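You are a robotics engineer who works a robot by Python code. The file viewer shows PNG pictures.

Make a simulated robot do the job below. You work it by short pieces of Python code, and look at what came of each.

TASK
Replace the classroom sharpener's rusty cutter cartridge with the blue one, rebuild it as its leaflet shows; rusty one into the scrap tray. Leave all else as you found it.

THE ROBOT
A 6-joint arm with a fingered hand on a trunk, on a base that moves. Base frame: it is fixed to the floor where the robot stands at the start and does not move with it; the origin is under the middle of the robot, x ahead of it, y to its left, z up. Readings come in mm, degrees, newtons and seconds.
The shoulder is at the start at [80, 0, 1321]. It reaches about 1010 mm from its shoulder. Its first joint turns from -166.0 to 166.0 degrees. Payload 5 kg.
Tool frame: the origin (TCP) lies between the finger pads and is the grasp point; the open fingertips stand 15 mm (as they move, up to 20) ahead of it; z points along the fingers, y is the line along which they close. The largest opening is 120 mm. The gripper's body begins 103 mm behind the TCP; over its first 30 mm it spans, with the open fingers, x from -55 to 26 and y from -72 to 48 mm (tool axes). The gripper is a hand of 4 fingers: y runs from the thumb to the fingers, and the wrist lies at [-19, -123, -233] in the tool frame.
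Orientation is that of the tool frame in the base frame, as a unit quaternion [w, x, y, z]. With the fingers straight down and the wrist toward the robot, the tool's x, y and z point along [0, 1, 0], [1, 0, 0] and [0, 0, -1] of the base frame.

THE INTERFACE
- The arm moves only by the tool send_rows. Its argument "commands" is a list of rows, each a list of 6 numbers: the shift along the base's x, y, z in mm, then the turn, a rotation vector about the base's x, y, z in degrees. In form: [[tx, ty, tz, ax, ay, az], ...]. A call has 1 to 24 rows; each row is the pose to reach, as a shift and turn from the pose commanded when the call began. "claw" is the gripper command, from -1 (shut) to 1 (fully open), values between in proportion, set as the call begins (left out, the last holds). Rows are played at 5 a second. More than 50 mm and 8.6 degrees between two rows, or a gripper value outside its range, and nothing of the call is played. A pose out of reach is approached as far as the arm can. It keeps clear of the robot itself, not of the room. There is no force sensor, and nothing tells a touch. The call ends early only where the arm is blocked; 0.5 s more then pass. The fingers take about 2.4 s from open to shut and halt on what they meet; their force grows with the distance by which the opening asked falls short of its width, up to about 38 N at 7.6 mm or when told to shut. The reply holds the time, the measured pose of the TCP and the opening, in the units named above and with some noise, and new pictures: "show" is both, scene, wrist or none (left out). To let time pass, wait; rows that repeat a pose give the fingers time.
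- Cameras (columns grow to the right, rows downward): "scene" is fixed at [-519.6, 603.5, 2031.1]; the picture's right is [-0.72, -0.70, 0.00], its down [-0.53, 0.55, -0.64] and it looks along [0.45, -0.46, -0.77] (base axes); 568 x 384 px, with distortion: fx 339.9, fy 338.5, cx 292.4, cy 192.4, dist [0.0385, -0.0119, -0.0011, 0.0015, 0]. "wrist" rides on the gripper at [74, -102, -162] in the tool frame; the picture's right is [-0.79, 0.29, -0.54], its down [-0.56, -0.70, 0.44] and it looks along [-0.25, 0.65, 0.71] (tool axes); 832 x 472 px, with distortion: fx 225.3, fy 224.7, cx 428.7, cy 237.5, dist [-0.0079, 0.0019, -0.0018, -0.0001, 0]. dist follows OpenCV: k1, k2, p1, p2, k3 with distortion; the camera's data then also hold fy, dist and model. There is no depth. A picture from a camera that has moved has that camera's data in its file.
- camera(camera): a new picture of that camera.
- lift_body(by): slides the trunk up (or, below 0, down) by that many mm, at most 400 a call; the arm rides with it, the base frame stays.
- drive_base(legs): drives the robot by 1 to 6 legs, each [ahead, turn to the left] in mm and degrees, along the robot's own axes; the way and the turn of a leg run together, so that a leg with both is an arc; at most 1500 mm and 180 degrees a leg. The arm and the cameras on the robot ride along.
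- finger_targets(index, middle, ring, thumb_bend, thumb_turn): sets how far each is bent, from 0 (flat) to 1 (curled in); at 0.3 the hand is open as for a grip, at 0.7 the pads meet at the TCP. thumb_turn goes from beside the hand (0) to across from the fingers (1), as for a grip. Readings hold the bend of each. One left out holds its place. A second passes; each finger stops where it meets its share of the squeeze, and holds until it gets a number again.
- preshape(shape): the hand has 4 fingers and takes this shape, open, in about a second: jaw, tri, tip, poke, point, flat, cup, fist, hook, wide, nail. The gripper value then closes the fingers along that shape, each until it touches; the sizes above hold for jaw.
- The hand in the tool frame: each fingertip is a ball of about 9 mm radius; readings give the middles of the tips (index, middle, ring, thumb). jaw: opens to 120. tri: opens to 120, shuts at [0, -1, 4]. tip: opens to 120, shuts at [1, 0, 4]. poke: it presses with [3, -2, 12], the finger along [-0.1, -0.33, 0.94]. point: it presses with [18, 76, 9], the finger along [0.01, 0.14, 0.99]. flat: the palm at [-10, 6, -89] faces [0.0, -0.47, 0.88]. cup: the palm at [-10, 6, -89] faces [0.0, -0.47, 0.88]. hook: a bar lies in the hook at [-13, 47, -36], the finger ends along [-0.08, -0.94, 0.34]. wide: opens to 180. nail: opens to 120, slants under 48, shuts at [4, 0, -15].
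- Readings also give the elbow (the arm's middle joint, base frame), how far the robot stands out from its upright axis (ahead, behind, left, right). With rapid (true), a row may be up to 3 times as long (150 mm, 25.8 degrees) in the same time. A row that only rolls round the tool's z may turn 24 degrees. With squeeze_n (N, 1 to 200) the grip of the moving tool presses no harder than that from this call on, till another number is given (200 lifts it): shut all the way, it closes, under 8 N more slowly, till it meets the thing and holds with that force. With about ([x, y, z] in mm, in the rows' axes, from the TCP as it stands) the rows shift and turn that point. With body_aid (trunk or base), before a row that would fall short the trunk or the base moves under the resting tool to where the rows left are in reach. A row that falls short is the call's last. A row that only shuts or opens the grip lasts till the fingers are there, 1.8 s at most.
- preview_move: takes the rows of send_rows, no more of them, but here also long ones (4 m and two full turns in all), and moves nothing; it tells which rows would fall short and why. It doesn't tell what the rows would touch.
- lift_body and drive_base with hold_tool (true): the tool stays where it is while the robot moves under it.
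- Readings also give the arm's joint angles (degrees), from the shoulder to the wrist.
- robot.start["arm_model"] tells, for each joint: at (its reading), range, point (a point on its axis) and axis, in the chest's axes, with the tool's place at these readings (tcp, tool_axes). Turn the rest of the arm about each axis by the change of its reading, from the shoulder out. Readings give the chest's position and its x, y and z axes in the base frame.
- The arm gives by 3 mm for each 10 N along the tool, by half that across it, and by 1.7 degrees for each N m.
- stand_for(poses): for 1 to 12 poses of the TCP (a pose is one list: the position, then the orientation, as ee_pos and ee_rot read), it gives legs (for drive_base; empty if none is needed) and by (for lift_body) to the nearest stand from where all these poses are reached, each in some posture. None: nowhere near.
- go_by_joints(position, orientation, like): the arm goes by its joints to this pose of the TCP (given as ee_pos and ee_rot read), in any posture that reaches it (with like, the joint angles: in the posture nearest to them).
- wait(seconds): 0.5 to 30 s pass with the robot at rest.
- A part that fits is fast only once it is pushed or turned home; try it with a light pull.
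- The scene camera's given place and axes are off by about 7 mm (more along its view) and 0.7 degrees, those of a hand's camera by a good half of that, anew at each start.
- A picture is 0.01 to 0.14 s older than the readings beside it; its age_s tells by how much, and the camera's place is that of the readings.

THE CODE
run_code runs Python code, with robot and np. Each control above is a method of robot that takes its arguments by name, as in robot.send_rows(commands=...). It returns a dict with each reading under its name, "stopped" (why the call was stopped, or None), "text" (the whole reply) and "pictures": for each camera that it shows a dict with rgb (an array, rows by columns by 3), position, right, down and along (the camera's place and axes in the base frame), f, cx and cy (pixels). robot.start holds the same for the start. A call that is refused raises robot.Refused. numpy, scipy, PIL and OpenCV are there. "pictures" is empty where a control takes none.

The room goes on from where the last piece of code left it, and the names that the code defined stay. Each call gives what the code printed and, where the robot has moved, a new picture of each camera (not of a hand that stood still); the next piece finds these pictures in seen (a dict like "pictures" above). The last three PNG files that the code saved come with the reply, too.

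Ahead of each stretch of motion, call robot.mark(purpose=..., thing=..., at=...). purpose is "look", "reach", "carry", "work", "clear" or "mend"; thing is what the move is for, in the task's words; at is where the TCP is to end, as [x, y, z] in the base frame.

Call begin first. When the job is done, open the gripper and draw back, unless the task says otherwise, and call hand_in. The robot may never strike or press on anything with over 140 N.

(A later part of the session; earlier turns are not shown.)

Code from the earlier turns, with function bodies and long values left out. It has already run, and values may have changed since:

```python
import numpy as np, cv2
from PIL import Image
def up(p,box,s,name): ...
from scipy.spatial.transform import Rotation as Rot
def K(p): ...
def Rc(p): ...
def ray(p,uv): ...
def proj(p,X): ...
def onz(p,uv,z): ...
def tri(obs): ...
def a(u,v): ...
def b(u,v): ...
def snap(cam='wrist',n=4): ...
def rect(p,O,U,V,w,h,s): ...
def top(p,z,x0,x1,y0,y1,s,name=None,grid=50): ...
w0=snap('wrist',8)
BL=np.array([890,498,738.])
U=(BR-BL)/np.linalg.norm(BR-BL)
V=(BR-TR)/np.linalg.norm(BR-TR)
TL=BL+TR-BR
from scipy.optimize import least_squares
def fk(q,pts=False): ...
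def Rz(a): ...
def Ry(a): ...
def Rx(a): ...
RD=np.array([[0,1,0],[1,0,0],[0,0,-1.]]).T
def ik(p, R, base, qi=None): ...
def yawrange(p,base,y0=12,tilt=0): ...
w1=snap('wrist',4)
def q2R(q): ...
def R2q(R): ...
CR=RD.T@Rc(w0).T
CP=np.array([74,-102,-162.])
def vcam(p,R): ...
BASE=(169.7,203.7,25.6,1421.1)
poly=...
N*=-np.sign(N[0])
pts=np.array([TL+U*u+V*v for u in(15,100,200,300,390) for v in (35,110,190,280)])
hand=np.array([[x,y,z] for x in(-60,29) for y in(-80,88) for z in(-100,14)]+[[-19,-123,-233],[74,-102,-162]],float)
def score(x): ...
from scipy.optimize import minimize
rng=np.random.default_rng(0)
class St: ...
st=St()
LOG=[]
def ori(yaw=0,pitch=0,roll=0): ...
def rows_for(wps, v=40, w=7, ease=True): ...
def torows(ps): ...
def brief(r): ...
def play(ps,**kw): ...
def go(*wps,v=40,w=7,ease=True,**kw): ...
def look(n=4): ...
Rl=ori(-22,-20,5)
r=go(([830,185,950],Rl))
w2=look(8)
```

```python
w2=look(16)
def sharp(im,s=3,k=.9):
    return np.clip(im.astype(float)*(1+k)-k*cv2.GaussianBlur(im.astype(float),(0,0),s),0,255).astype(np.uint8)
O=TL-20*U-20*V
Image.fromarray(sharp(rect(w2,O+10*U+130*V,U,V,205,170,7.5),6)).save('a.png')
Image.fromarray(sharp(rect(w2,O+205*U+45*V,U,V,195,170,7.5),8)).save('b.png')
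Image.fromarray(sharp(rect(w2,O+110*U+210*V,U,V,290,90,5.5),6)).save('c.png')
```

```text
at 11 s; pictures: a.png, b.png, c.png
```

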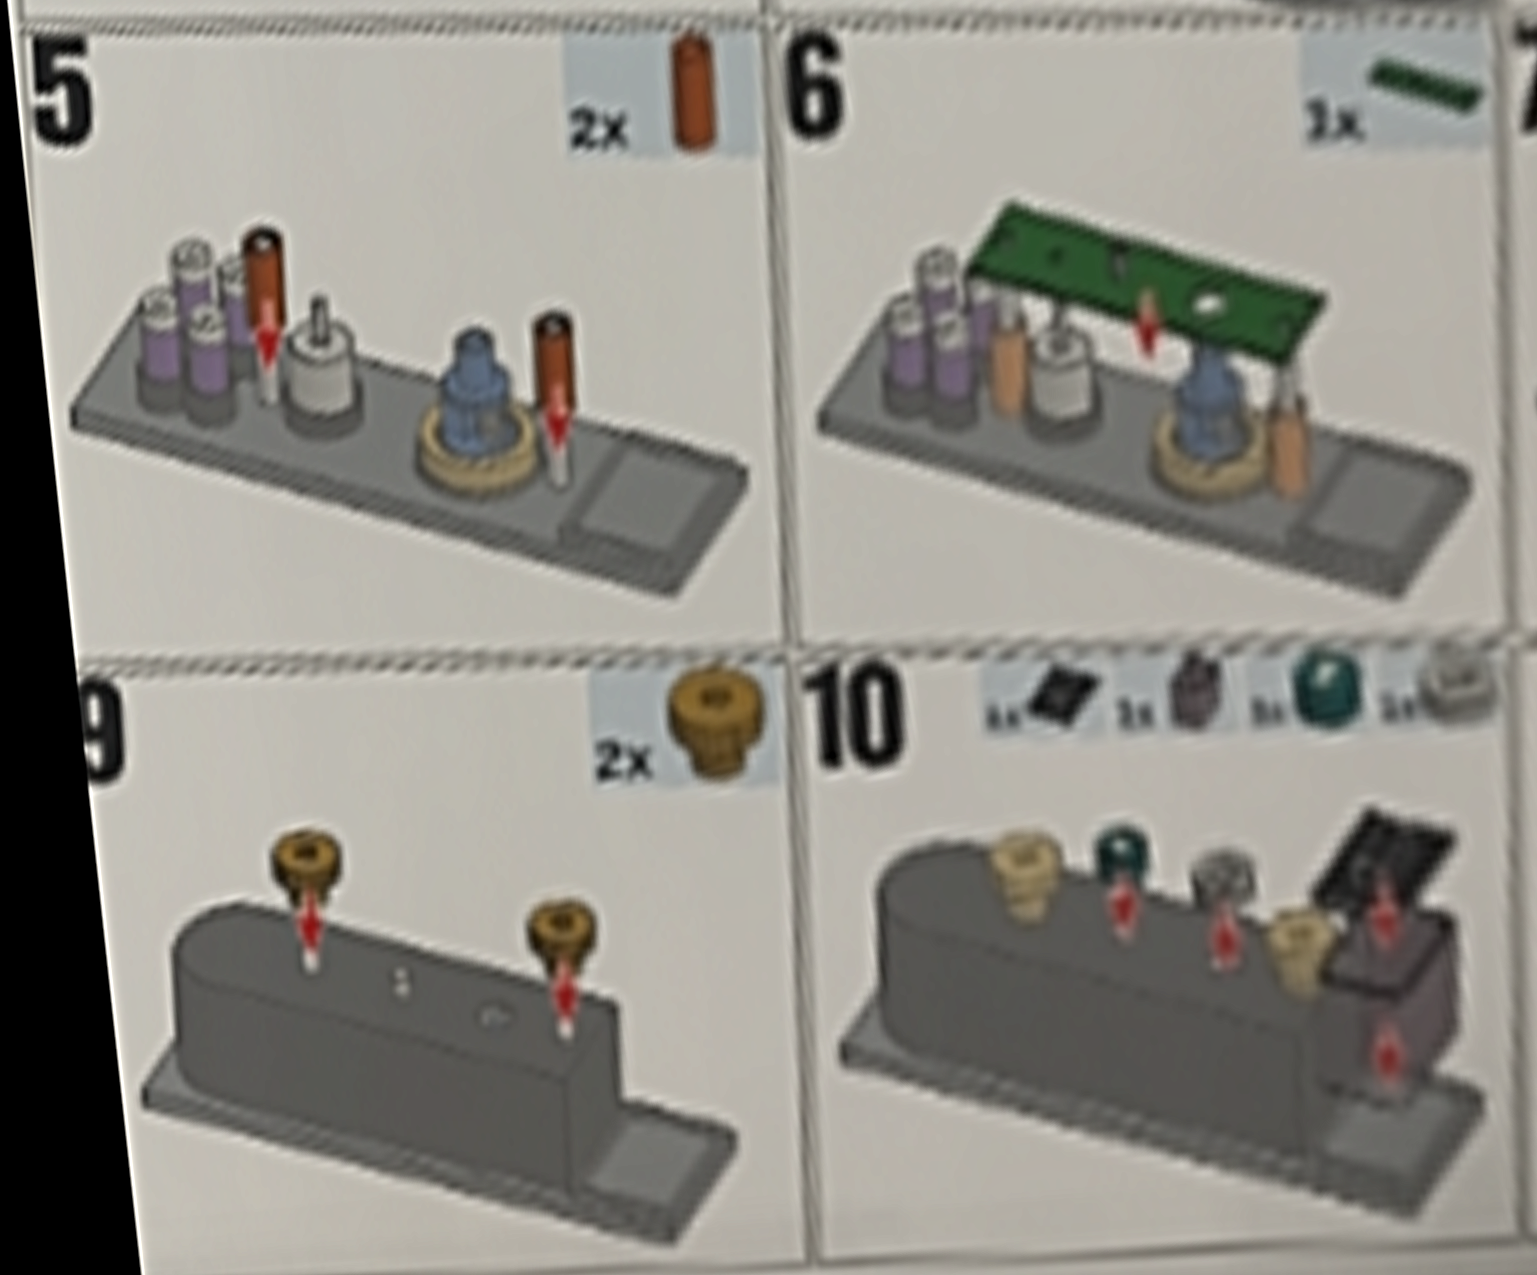

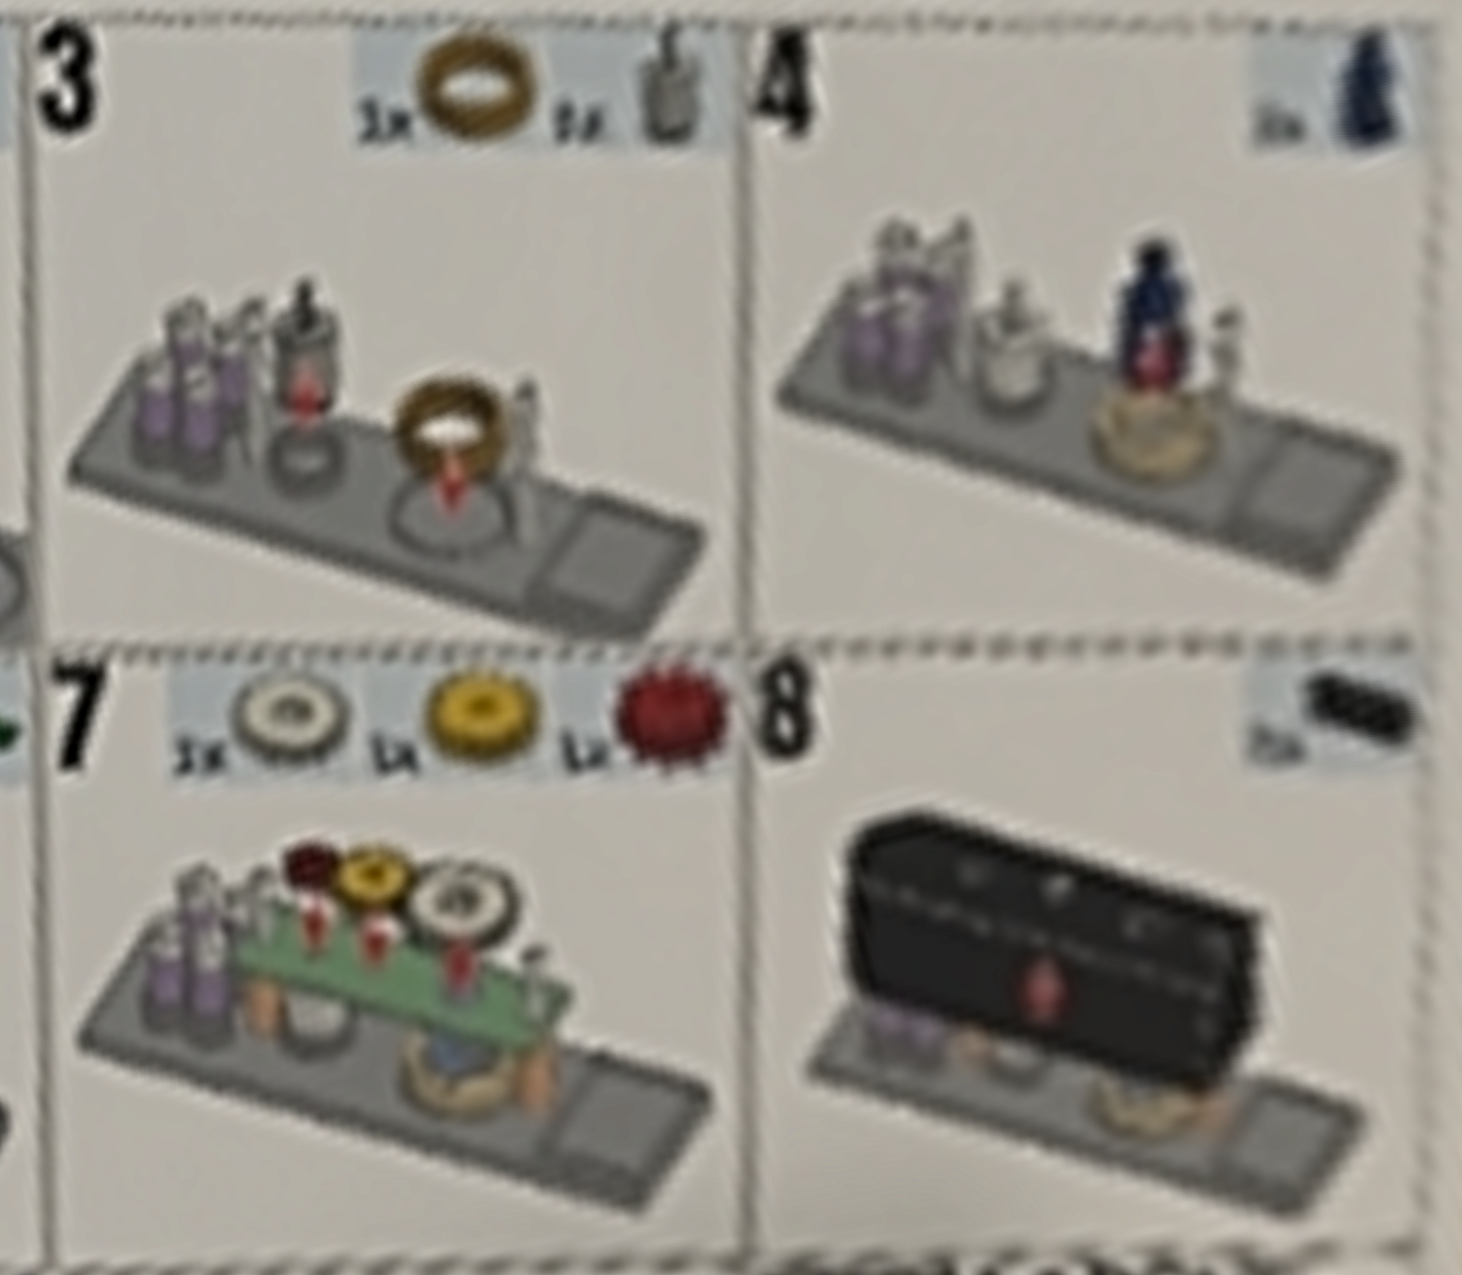

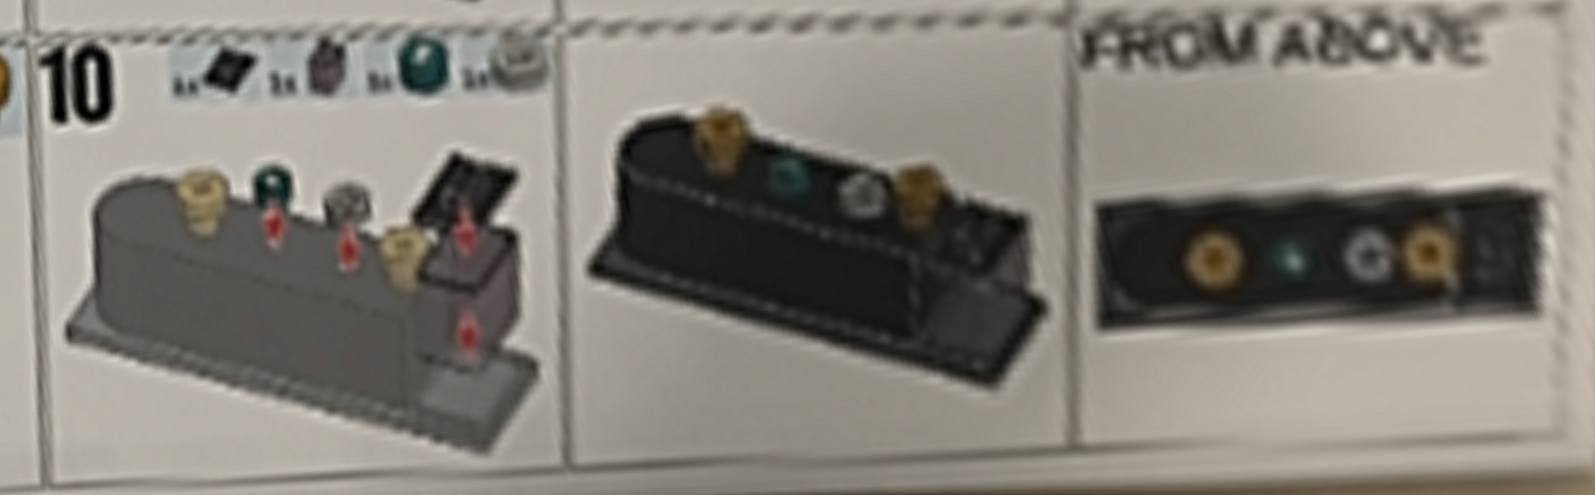

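```python
robot.mark(purpose='reach',thing='left thumb nut',at=[642,372,835])
r=robot.preshape(shape='tri');print(r['fingertips'],r['bend'])
r=go(([672,262,895],ori(12)),claw=-0.1)
print(r['fingertips'],r['bend'])
w3=look(8)
up(w3,(130,0,630,472),2.6,'a.png')
```

```text
[[10.9, 67.8, 4.6], [-11.2, 68.9, 5.1], [-32.4, -8.5, -59.7], [0.5, -70.2, 1.9]] [0.31, 0.3, 0.92, 0.3, 0.97]
t 14.2 pos [671.3, 261.8, 894.5] err [-0.7 -0.2 -0.5] rerr [ 0.  -0.  -0.1] w 53.4 stop None
[[11.6, 36.9, 5.3], [-11.6, 35.8, 5.1], [-32.6, -10.1, -65.3], [-0.5, -37.6, 3.4]] [0.52, 0.52, 0.95, 0.52, 1.0]
at 14 s; pictures: scene, wrist, a.png
```

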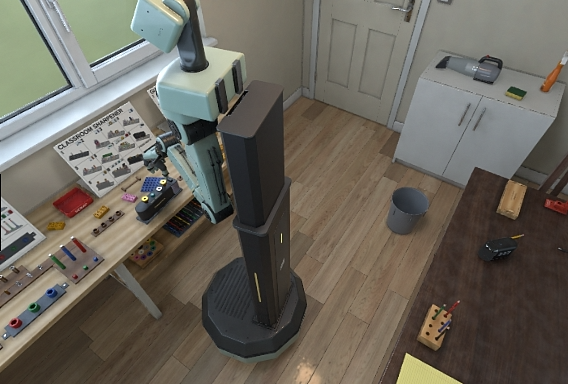

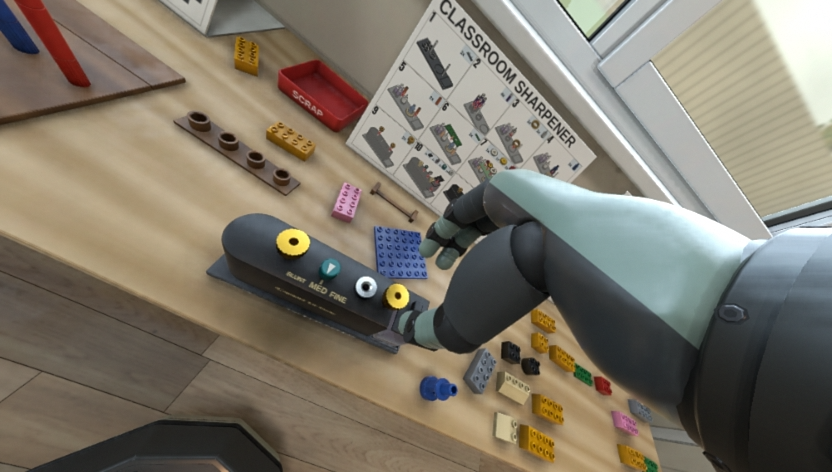

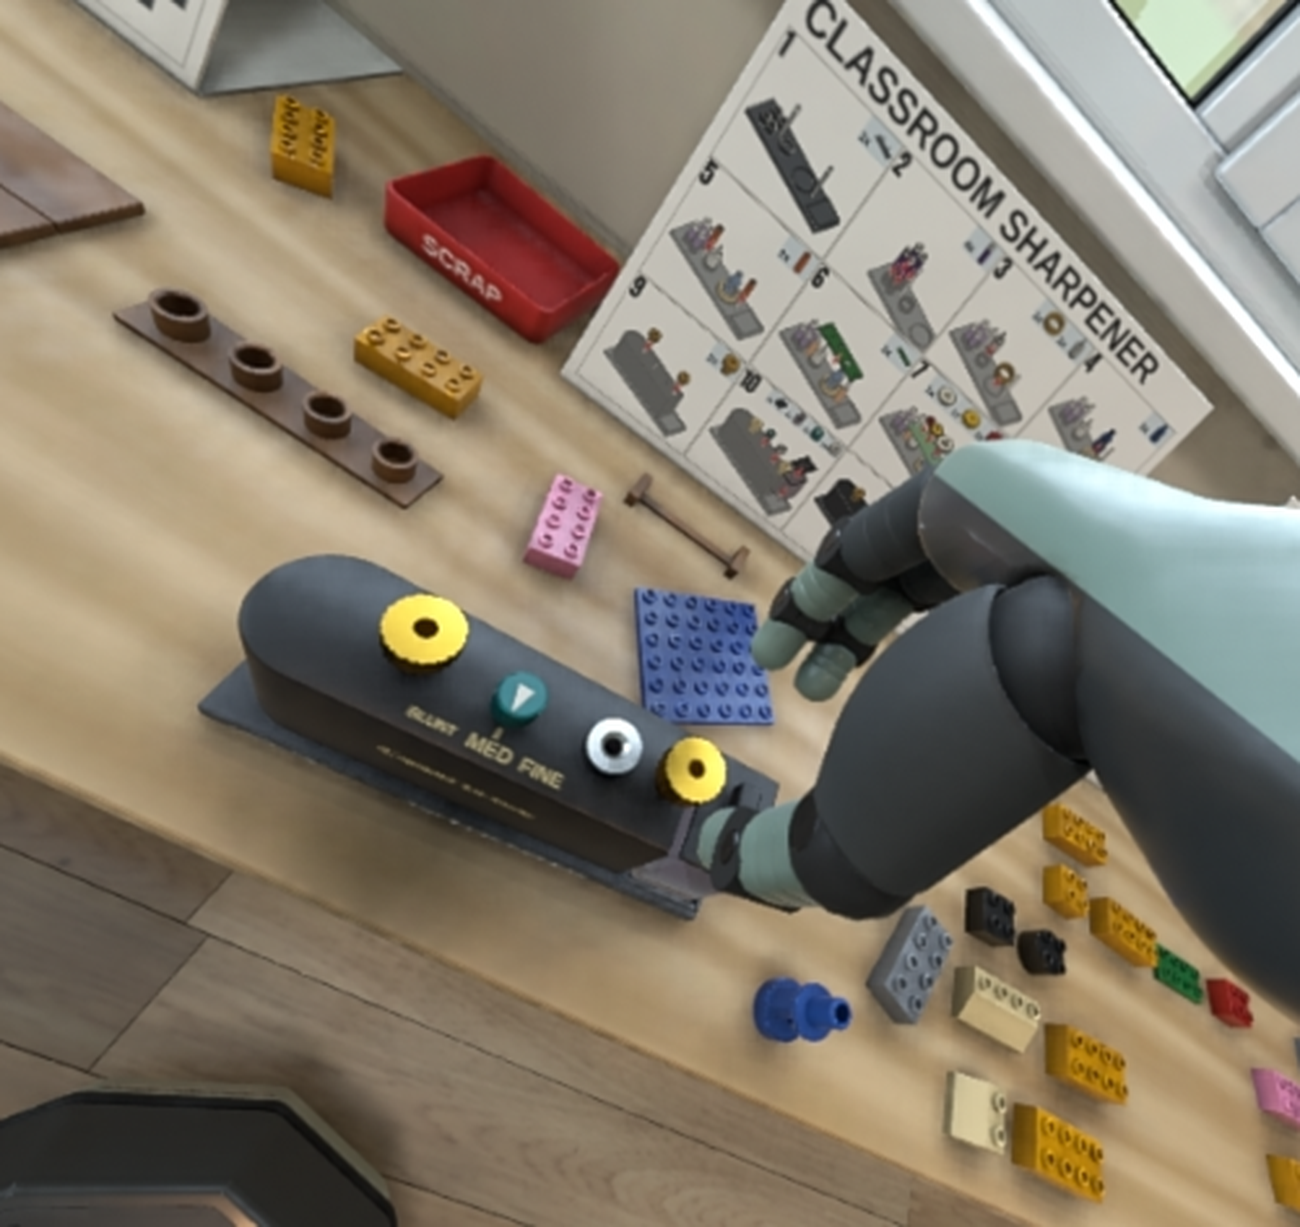

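```python
ps=rows_for([([643,373,872],ori(-60))])
print(robot.preview_move(commands=torows(ps))['text'])
r=play(ps)
print(r['joint angles'])
w4=look(8)
up(w4,(130,0,630,472),2.6,'a.png')
```

```text
every row is in reach
fingertips at the last pose, as now bent (base frame): [[670.0, 348.0, 867.0], [651.0, 337.0, 867.0], [609.0, 365.0, 937.0], [624.0, 405.0, 869.0]]
t 17.0 pos [643.2, 372.5, 871.5] err [ 0.2 -0.5 -0.5] rerr [-0.2 -0.2 -0.5] w 54.1 stop None
[-10.2, 4.0, 0.0, 107.2, -39.9, -110.3, 81.6]
at 17 s; pictures: scene, wrist, a.png
```

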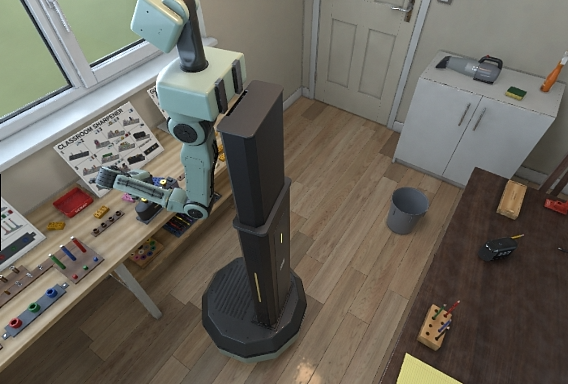

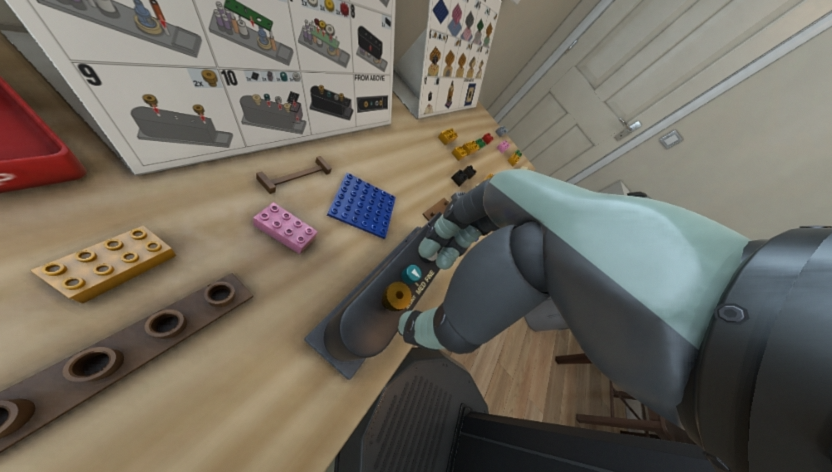

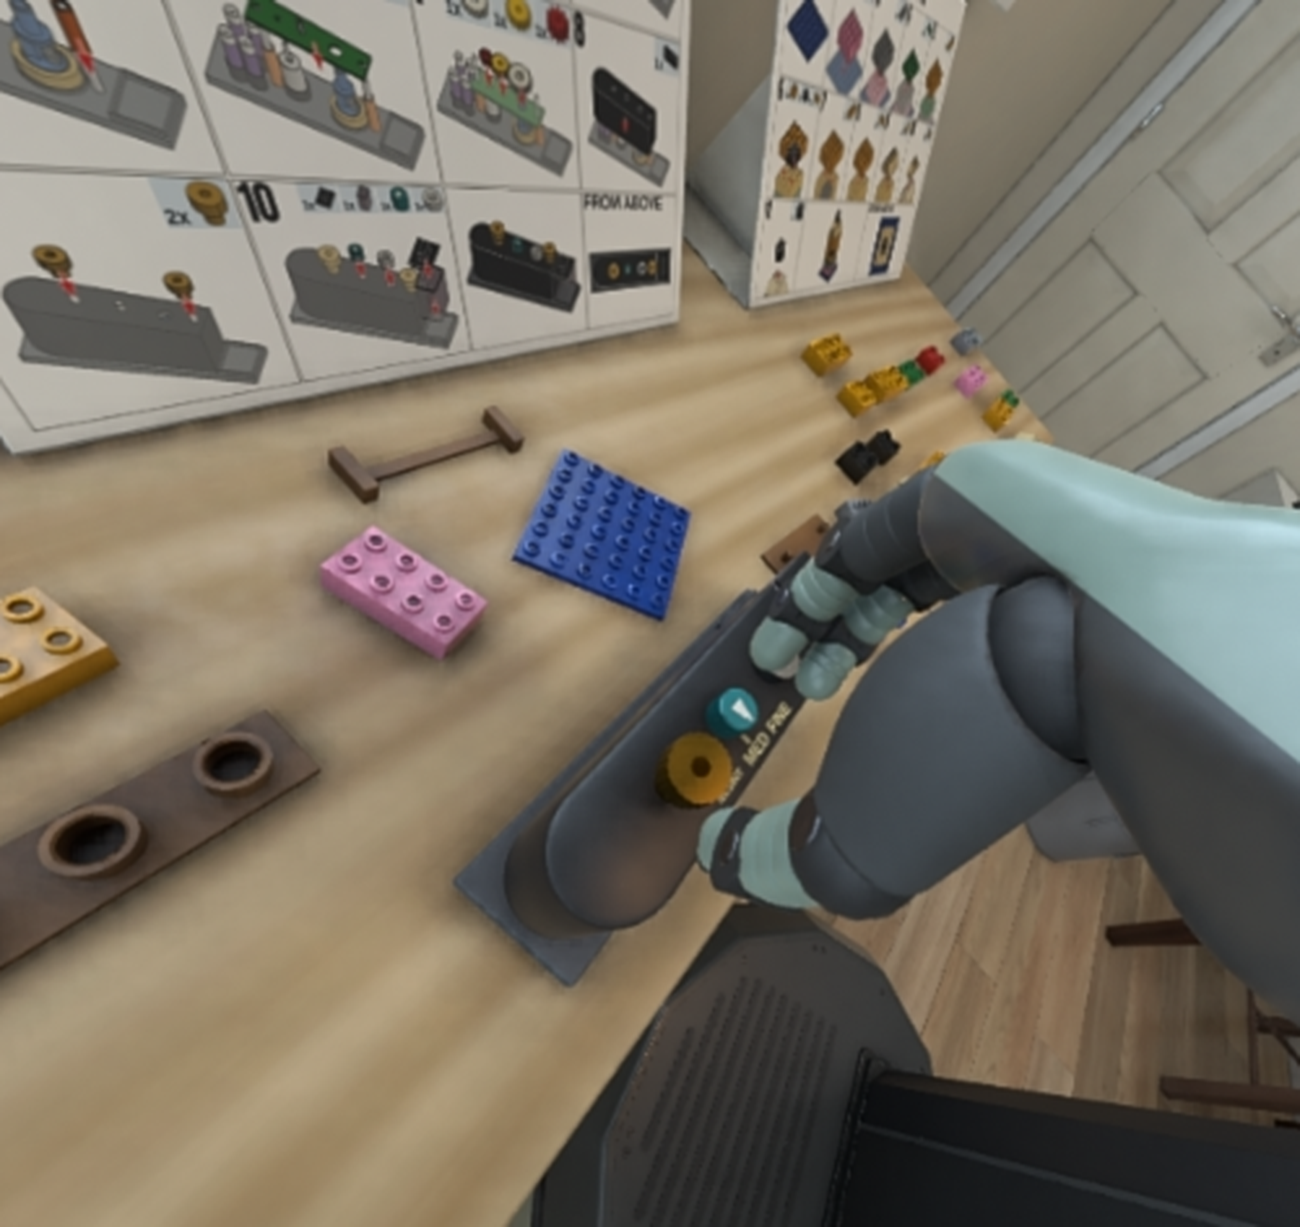

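```python
w0['ee']=np.array([595,-18.8,899.7]);w0['R']=RD.copy()
w1['ee']=np.array([714.1,443.7,1000.9]);w1['R']=q2R([0,.533,.846,0])
WS=[w0,w1,w2,w3,w4]
for w in WS:
    Rt=Rc(w).T@CR.T
    print(w['position'],Rt.T@(w['position']-w['ee']),Rot.from_matrix(Rt@w['R'].T).as_rotvec(degrees=True).round(2).tolist())
c=robot.camera(camera='wrist');print({k:v for k,v in c.items() if k!='pictures'});print({k:np.array(v).tolist() for k,v in c['pictures']['wrist'].items() if k!='rgb'})
ims=[top(w,745,580,960,0,650,1.2,grid=50) for w in WS]
Image.fromarray(np.vstack([np.hstack(ims[:2]),np.hstack(ims[2:4]),np.hstack([ims[4],ims[4]*0])])).save('a.png')
```

```text
[ 494.   56. 1063.] [  74.8 -101.  -163.3] [0.0, 0.0, 0.0]
[ 590.4  466.6 1162.1] [  74.6 -101.2 -161.3] [0.12, -0.06, 0.14]
[ 708.5  297.  1072.4] [  73.4 -102.  -162.6] [0.14, -0.12, -0.03]
[ 557.1  315.2 1057.1] [  76.2 -100.7 -162.4] [0.15, 0.01, 0.01]
[ 655.9  499.  1033.3] [  74.7 -102.3 -162.1] [-0.01, -0.32, 0.22]
{'stopped': None, 'text': 'taken', 'taken': ''}
{'position': [655.9, 499.0, 1033.3], 'right': [-0.5461, -0.6398, 0.5408], 'down': [-0.8306, 0.3293, -0.4491], 'along': [0.1093, -0.6944, -0.7113], 'f': 225.3, 'cx': 428.7, 'cy': 237.5, 'fy': 224.7, 'dist': [-0.0079, 0.0019, -0.0018, -0.0001, 0.0], 'model': 'radial', 'age_s': 0.051}
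at 17 s; pictures: a.png
```

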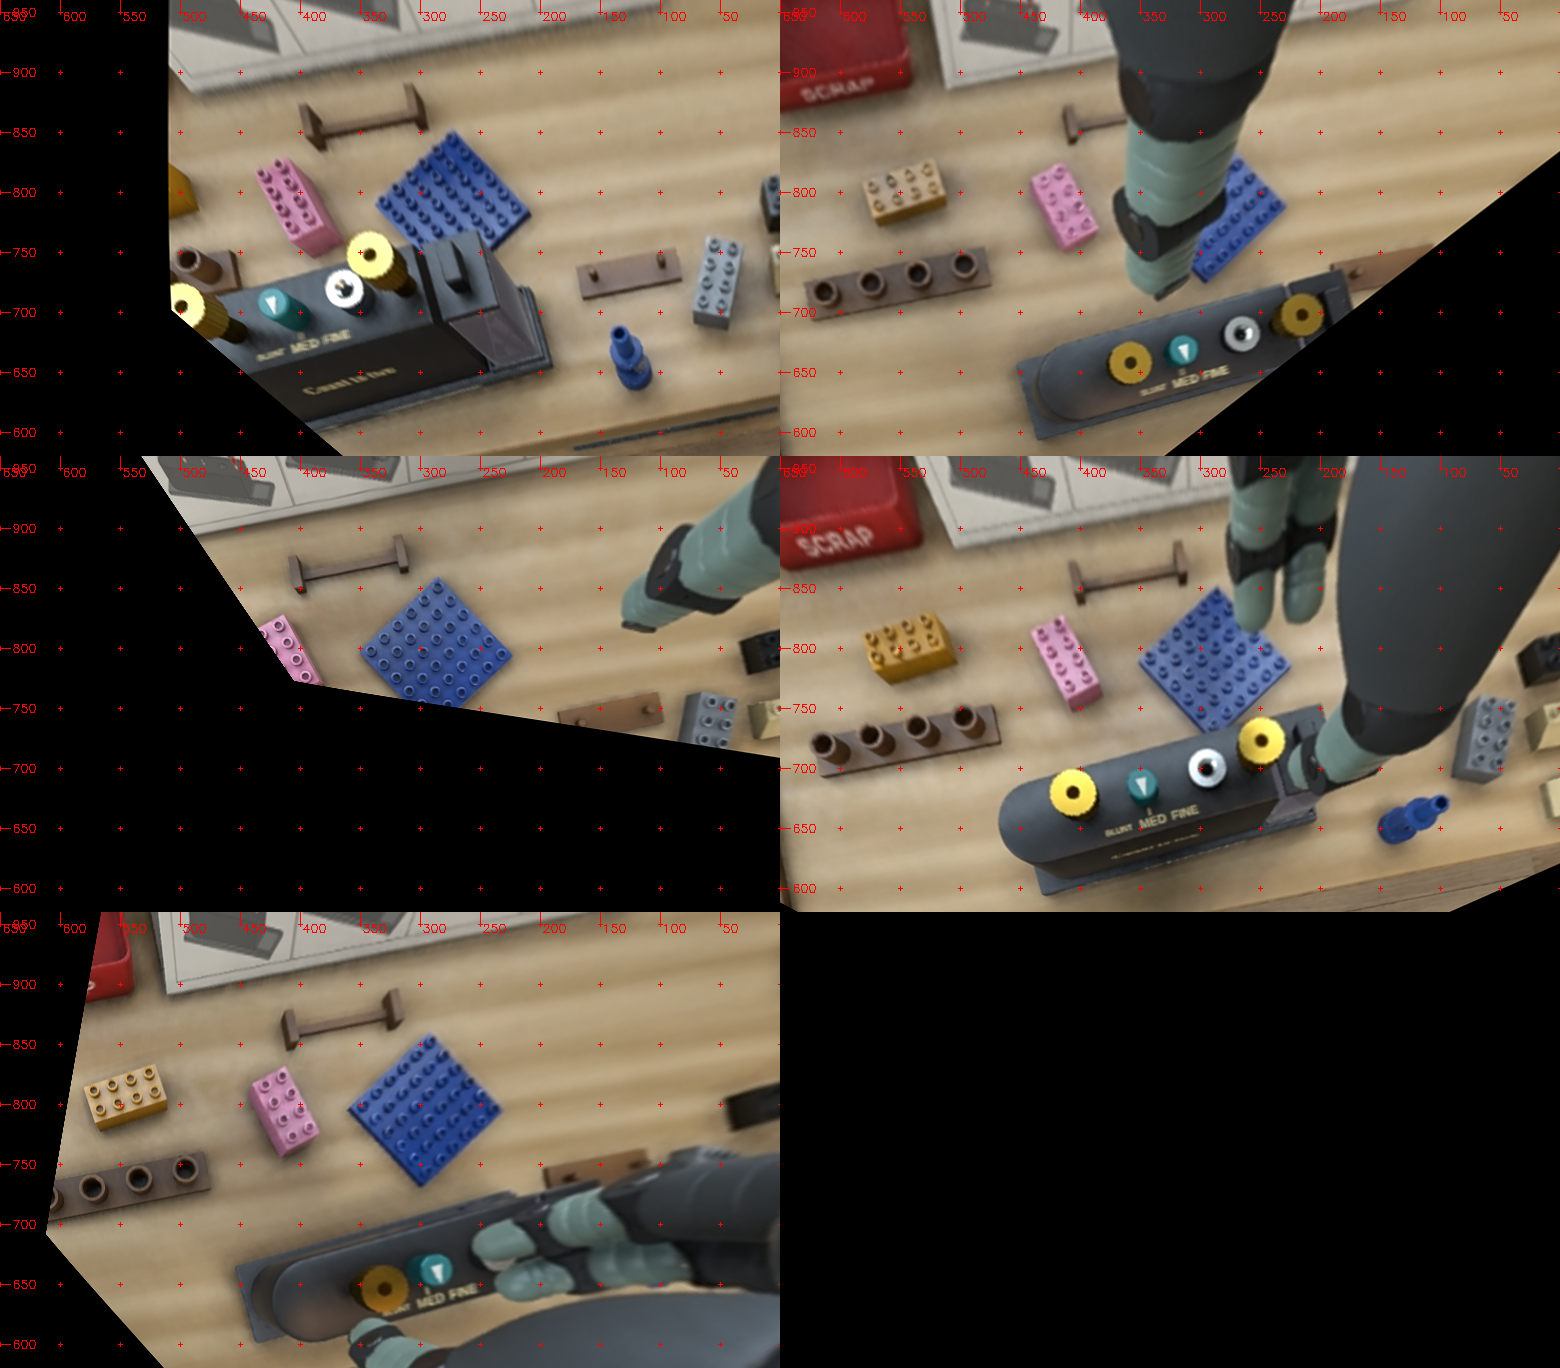

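```python
def gray(im): return cv2.cvtColor(im,cv2.COLOR_RGB2GRAY).astype(np.float32)
hm=np.zeros((472,832),np.uint8);cv2.fillPoly(hm,[poly.astype(np.int32)],1)
cv2.fillPoly(hm,[np.array([(395,305),(440,300),(415,250),(440,215),(480,260),(470,360),(400,350)])],1)
def vis(w,X,m=6):
    X=np.atleast_2d(X)
    if (((X-w['position'])@w['along'])<30).any(): return False
    uv=proj(w,X)
    if (uv<m).any() or (uv>[831-m,471-m]).any(): return False
    return not hm[uv[:,1].astype(int),uv[:,0].astype(int)].any()
def match(ws,X,Uv,Vv,half,srch,s=3,thr=.7,ref=None):
    X=np.array(X,float);Uv=np.array(Uv,float);Vv=np.array(Vv,float)
    cs=[X+Uv*i*half+Vv*j*half for i in(-1,0,1) for j in(-1,0,1)]
    ok=[i for i,w in enumerate(ws) if vis(w,cs)]
    if len(ok)<2: return {}
    def mag(w):
        uv=proj(w,[X,X+Uv,X+Vv]);return np.linalg.svd(uv[1:]-uv[0])[1][1]
    if ref is None or ref not in ok: ref=max(ok,key=lambda i:mag(ws[i]))
    T=rect(ws[ref],X-Uv*half-Vv*half,Uv,Vv,2*half,2*half,s).astype(np.float32)
    out={ref:proj(ws[ref],X)[0]}
    for i in ok:
        if i==ref:continue
        h=half+srch
        I=rect(ws[i],X-Uv*h-Vv*h,Uv,Vv,2*h,2*h,s).astype(np.float32)
        sg=max(.5*s/mag(ws[i])*.6,.5)
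        m=cv2.matchTemplate(I,cv2.GaussianBlur(T,(0,0),sg),cv2.TM_CCOEFF_NORMED)
        y,x=np.unravel_index(m.argmax(),m.shape)
        if m[y,x]<thr or min(x,y)==0 or x==m.shape[1]-1 or y==m.shape[0]-1: continue
        dx=.5*(m[y,x-1]-m[y,x+1])/(m[y,x-1]-2*m[y,x]+m[y,x+1]);dy=.5*(m[y-1,x]-m[y+1,x])/(m[y-1,x]-2*m[y,x]+m[y+1,x])
        out[i]=proj(ws[i],X+Uv*((x+dx)/s-srch)+Vv*((y+dy)/s-srch))[0]
    return out if len(out)>1 else {}
# leaflet features: corners found on the w2 rectification
im=gray(rect(w2,O,U,V,440,340,2))
cs=cv2.goodFeaturesToTrack(cv2.GaussianBlur(im,(0,0),3),70,.02,40)[:,0]/2
tracks=[]
for u,v in cs:
    if not(25<u<400 and 20<v<300):continue
    t=match(WS,O+u*U+v*V,U,V,16,16,s=2,thr=.8)
    if t: tracks.append(t)
print(len(tracks),[sum(i in t for t in tracks) for i in range(5)])
EX,EY=np.array([0,-1.,0]),np.array([-1.,0,0])
def at(w,x,y,z,z0=745):
    o=w['position'];P=np.array([x,y,z0]);return o+(P-o)*(z-o[2])/(z0-o[2])
feat={'nutL':(at(w3,679,406,830),17),'nutR':(at(w3,723,249,830),15),'knob':(at(w3,686,348,822),9),'MED':(at(w3,657,335,806),12),'pink':(at(w3,796,416,752),24),'ybrick':(at(w3,805,548,752),28),
'cup1':(at(w3,742,497,745),12),'cup2':(at(w3,734,536,745),12),'cup3':(at(w3,726,576,745),12),'plateL':(at(w3,788,338,738),16),'plateT':(at(w2,845,285,738),16),'plateR':(at(w2,793,238,738),16),'rest1':(at(w3,855,403,742),16),'rest2':(at(w3,871,315,742),16),'gray':(at(w3,727,60,752),22),'baseFL':(at(w3,598,432,737),9),'peg':(at(w2,745,140,733),30)}
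ft={}
for k,(X,h) in feat.items():
    t=match(WS,X,EX,EY,h,22 if not k.startswith(('cup','plate')) else 18,thr=.6)
    if t: ft[k]=t;print(k,list(t),tri([(WS[i],uv) for i,uv in t.items()]))
```

```text
55 [11, 4, 54, 45, 21]
nutL [3, 1] (array([643.9, 380.6, 833.1]), [0.7, 0.7])
knob [3, 0, 1, 4] (array([656.7, 339.5, 817.6]), [1.1, 1.4, 2.8, 2.2])
MED [3, 0, 1] (array([638.2, 330.4, 803.6]), [0.8, 2.0, 1.9])
ybrick [4, 1, 3] (array([798.5, 544.1, 747.8]), [2.9, 2.5, 0.4])
cup1 [4, 1, 3] (array([738.6, 497.7, 745.9]), [3.1, 2.6, 0.6])
cup2 [4, 1, 3] (array([730.6, 536.7, 745.8]), [3.2, 2.7, 0.7])
cup3 [4, 1, 3] (array([722.9, 576.7, 745.5]), [3.0, 2.6, 0.7])
plateL [2, 0, 3, 4] (array([797.5, 339.7, 730.4]), [2.3, 2.0, 1.3, 1.5])
plateT [2, 0, 4] (array([852.1, 283.3, 732.2]), [2.0, 1.1, 2.2])
plateR [2, 0, 1, 4] (array([800. , 231.2, 723.6]), [3.2, 1.9, 1.6, 4.4])
rest1 [2, 0, 3, 4] (array([866.7, 409.6, 724.6]), [0.9, 1.9, 0.5, 1.6])
rest2 [2, 0, 3, 4] (array([883.9, 315.7, 725.9]), [1.6, 0.7, 0.9, 2.0])
baseFL [4, 1, 3] (array([594.9, 434. , 729.9]), [2.8, 2.5, 1.2])
at 17 s; pictures: none, as the robot has not moved
```

```python
def corr(w,m,d=None):
    # m: mount correction (camera axes): shift mm, rotvec deg ; d: per-view (base axes)
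    M=Rc(w['raw']).T if 'raw' in w else Rc(w).T
    p=(w['raw'] if 'raw' in w else w)['position']+M@m[:3]
    M=M@Rot.from_rotvec(m[3:6],degrees=True).as_matrix()
    if d is not None:
        p=p+d[:3];M=Rot.from_rotvec(d[3:],degrees=True).as_matrix()@M
    o=dict(w);o['raw']=w.get('raw',{k:w[k] for k in('position','right','down','along')})
    o.update(position=p,right=M[:,0],down=M[:,1],along=M[:,2]);return o
def fproj(w,X):
    c=(X-w['position'])@np.array([w['right'],w['down'],w['along']]).T
    x=c[...,0]/c[...,2];y=c[...,1]/c[...,2];k1,k2,p1,p2,k3=w['dist'];r2=x*x+y*y;f=1+k1*r2+k2*r2*r2
    return np.stack([(x*f+2*p1*x*y+p2*(r2+2*x*x))*w['f']+w['cx'],(y*f+p1*(r2+2*y*y)+2*p2*x*y)*w['fy']+w['cy']],-1)
from scipy.sparse import lil_matrix
def ba(ws,tracks,sp=.5,sr=.1,m0=None,spx=.35,verbose=True,wsc=None):
    n=len(ws);m0=np.zeros(6) if m0 is None else m0
    c0=[corr(w,m0) for w in ws]
    X0=np.array([tri([(c0[i],uv) for i,uv in t.items()])[0] for t in tracks])
    idx=[np.array([k for k,t in enumerate(tracks) if i in t],int) for i in range(n)]
    obs=[np.array([tracks[k][i] for k in idx[i]]).reshape(-1,2) for i in range(n)]
    wsc=np.ones(n) if wsc is None else np.array(wsc,float)
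    def f(x):
        m=x[:6];D=x[6:6+6*n].reshape(n,6);X=x[6+6*n:].reshape(-1,3)
        out=[m/[3,3,3,.4,.4,.4],(D/[sp,sp,sp,sr,sr,sr]/wsc[:,None]).ravel()]
        for i in range(n):
            e=((fproj(corr(ws[i],m,D[i]),X[idx[i]])-obs[i])/spx).ravel()
            out.append(np.sign(e)*np.sqrt(4*np.log1p(e*e/4)))
        return np.concatenate(out)
    x0=np.r_[m0,np.zeros(6*n),X0.ravel()]
    s=least_squares(f,x0,method='trf',x_scale='jac',max_nfev=60)
    m=s.x[:6];D=s.x[6:6+6*n].reshape(n,6);X=s.x[6+6*n:].reshape(-1,3)
    cs=[corr(ws[i],m,D[i]) for i in range(n)]
    if verbose:
        cov=np.linalg.pinv(s.jac.T@s.jac)
        print('mount',m.round(2).tolist(),'sd',np.sqrt(np.diag(cov)[:6]).round(2).tolist())
        for i in range(n): print(i,D[i].round(2).tolist(),len(idx[i]),'med px',np.median(np.linalg.norm(fproj(cs[i],X[idx[i]])-obs[i],axis=1)).round(2))
    return m,cs,X
m,WC,X=ba(WS,tracks+list(ft.values()))
for k,x in zip(ft,X[len(tracks):]): print(k,x)
XL=X[:len(tracks)];cL=np.median(XL,0);u_,s_,vt=np.linalg.svd(XL-XL.mean(0));print(vt[2].round(3).tolist(),((XL-XL.mean(0))@vt[2]).std())
```

```text
mount [-0.89, 2.96, 3.09, 0.11, 0.16, -0.3] sd [1.19, 1.15, 1.54, 0.1, 0.12, 0.1]
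0 [-0.22, 0.2, 0.16, 0.02, -0.06, 0.08] 18 med px 0.1
1 [0.2, 0.15, -0.17, 0.05, -0.01, -0.05] 13 med px 0.11
2 [0.34, 0.16, 0.02, 0.05, -0.04, -0.02] 59 med px 0.02
3 [-0.18, -0.46, 0.02, -0.1, 0.02, -0.0] 56 med px 0.03
4 [-0.15, -0.06, -0.03, 0.05, 0.06, 0.02] 32 med px 0.07
nutL [645.8 377.9 826.3]
knob [656.5 337.  813.3]
MED [638.9 327.8 799. ]
ybrick [799.9 542.9 740.1]
cup1 [739.3 495.8 739.2]
cup2 [731.1 535.  739. ]
cup3 [723.1 575.2 738.8]
plateL [797.7 337.2 725.3]
plateT [851.7 281.4 727.7]
plateR [800.  229.1 718.6]
rest1 [865.5 405.8 722.7]
rest2 [883.  313.2 722.5]
baseFL [594.8 431.2 725.2]
[0.848, 0.171, -0.501] 0.4122767351493598
at 17 s; pictures: none, as the robot has not moved
```

```python
def ov(w,box,s,curves=(),pts=(),name=None,gam=1):
    im=np.array(Image.fromarray(w['rgb']).crop(box).resize((int((box[2]-box[0])*s),int((box[3]-box[1])*s)),Image.BICUBIC))
    if gam!=1: im=(255*(im/255.)**gam).astype(np.uint8)
    def tp(X): return ((fproj(w,np.atleast_2d(np.array(X,float)))-box[:2]+.5)*s-.5)
    for c in curves:
        cv2.polylines(im,[(tp(c)*16).astype(np.int32)],False,(255,0,0),1,cv2.LINE_AA,4)
    for p in pts: cv2.drawMarker(im,tuple(int(round(v)) for v in tp(p)[0]),(0,255,0),cv2.MARKER_CROSS,9,1)
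    if name: Image.fromarray(im).save(name)
    return im
def circ(c,r,n=(0,0,1)):
    n=np.array(n,float);n/=np.linalg.norm(n);a_=np.cross(n,[1,0.01,0.02]);a_/=np.linalg.norm(a_);b_=np.cross(n,a_);t=np.linspace(0,2*np.pi,60)[:,None]
    return np.array(c,float)+r*(np.cos(t)*a_+np.sin(t)*b_)
def tipc(w,tips):
    P=[w['ee']+w['R']@np.array(t) for t in tips]
    return [circ(p,9,p-w['position']) for p in P]
def around(w,X,h,s,curves=(),pts=(),gam=1):
    u,v=np.round(fproj(w,np.array(X,float))).astype(int);return ov(w,(u-h,v-h,u+h,v+h),s,curves,pts,gam=gam)
tips=r['fingertips'];print(tips)
A=[ov(w,(370,210,490,370),6,tipc(w,[tips[0],tips[1],tips[3]])) for w in(w4,WC[4])]
Image.fromarray(np.hstack(A)).save('a.png')
z=826
A=[top(WC[i],z,610,700,200,410,3.6,grid=10) for i in(0,1,3,4)]
Image.fromarray(np.vstack([np.hstack(A[:2]),np.hstack(A[2:])])).save('b.png')
```

```text
[[11.6, 36.9, 5.3], [-11.6, 35.8, 5.1], [-32.6, -10.1, -65.3], [-0.5, -37.6, 3.4]]
at 17 s; pictures: a.png, b.png
```

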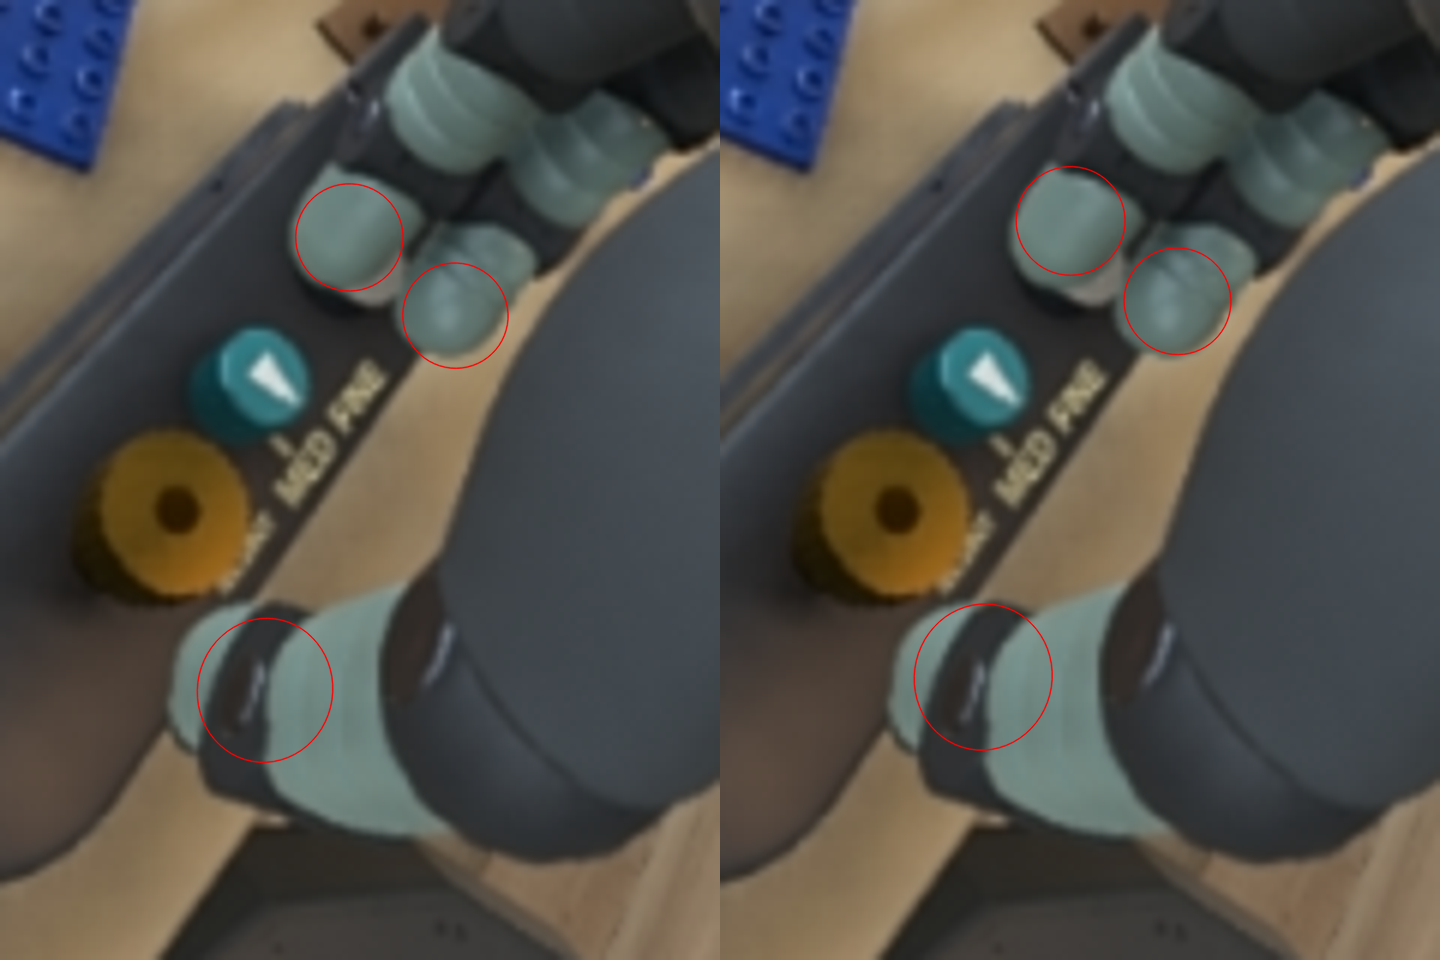

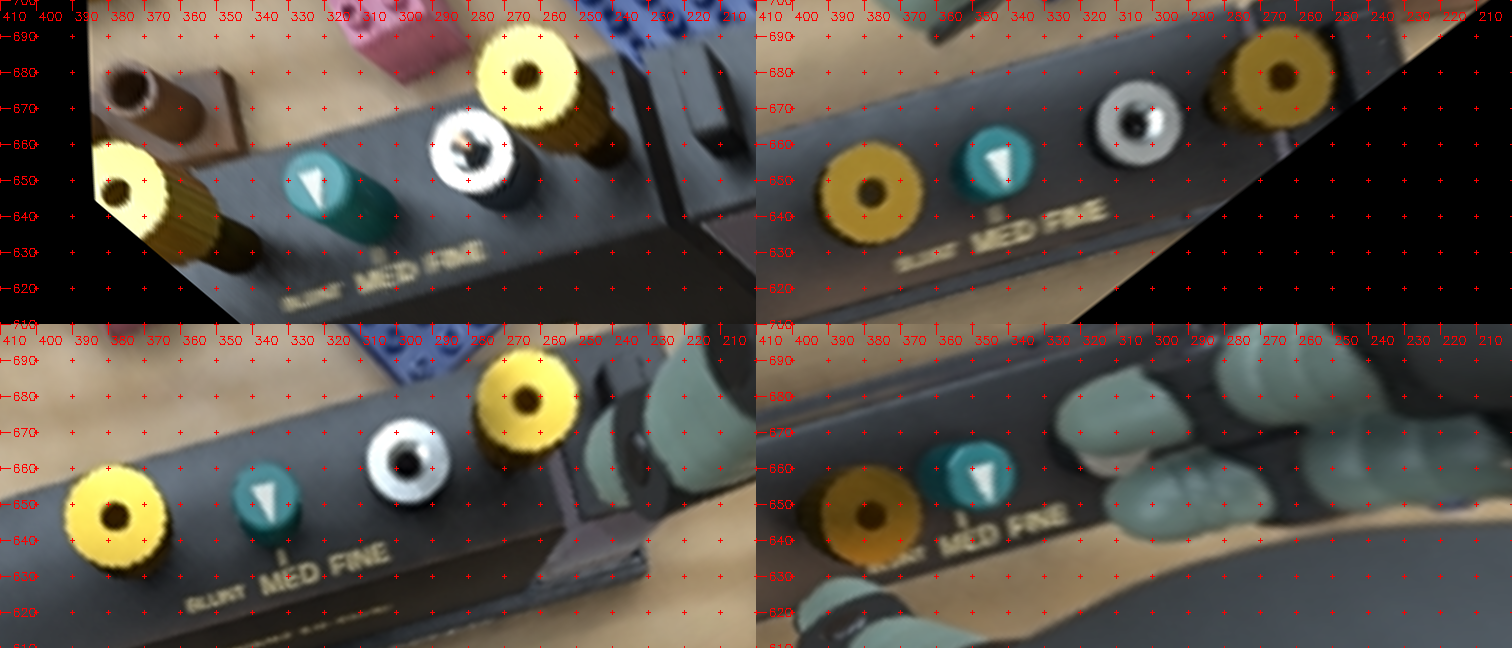

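```python
MOUNT=m.copy()
def look(n=4):
    p=snap('wrist',n);p['ee']=np.array(st.r['ee_pos']);p['R']=q2R(st.r['ee_rot']);p['tips']=st.r['fingertips'];p['cmd']=(st.p.copy(),st.R.copy())
    return corr(p,MOUNT)
def cl(w): return float(np.clip(w/60-1,-1,1))
NL=np.array([646.6,378.1,826.]);NR=np.array([678.9,263.9,826.])
def npose(c,yaw,z,off=(0,1.5,0)):
    R=ori(yaw);p=np.array([c[0],c[1],z])-R@np.array(off,float);return (p,R)
r=go(npose(NL,-35,845),npose(NL,-35,825),v=[30,10],claw=cl(34))
print(r['fingertips'])
w5=look()
t=r['fingertips']
ov(w5,(370,200,490,360),6,tipc(w5,[t[0],t[1],t[3]])+[circ(NL,14),circ(NL,4)],name='a.png');
```

```text
t 18.7 pos [645.9, 378.2, 824.6] err [ 0.5 -0.8 -0.4] rerr [-0.2  0.2 -0.1] w 34.6 stop None
[[11.4, 26.2, 5.4], [-11.3, 25.8, 3.8], [-32.6, -10.1, -65.3], [0.3, -26.5, 2.7]]
at 19 s; pictures: scene, wrist, a.png
```

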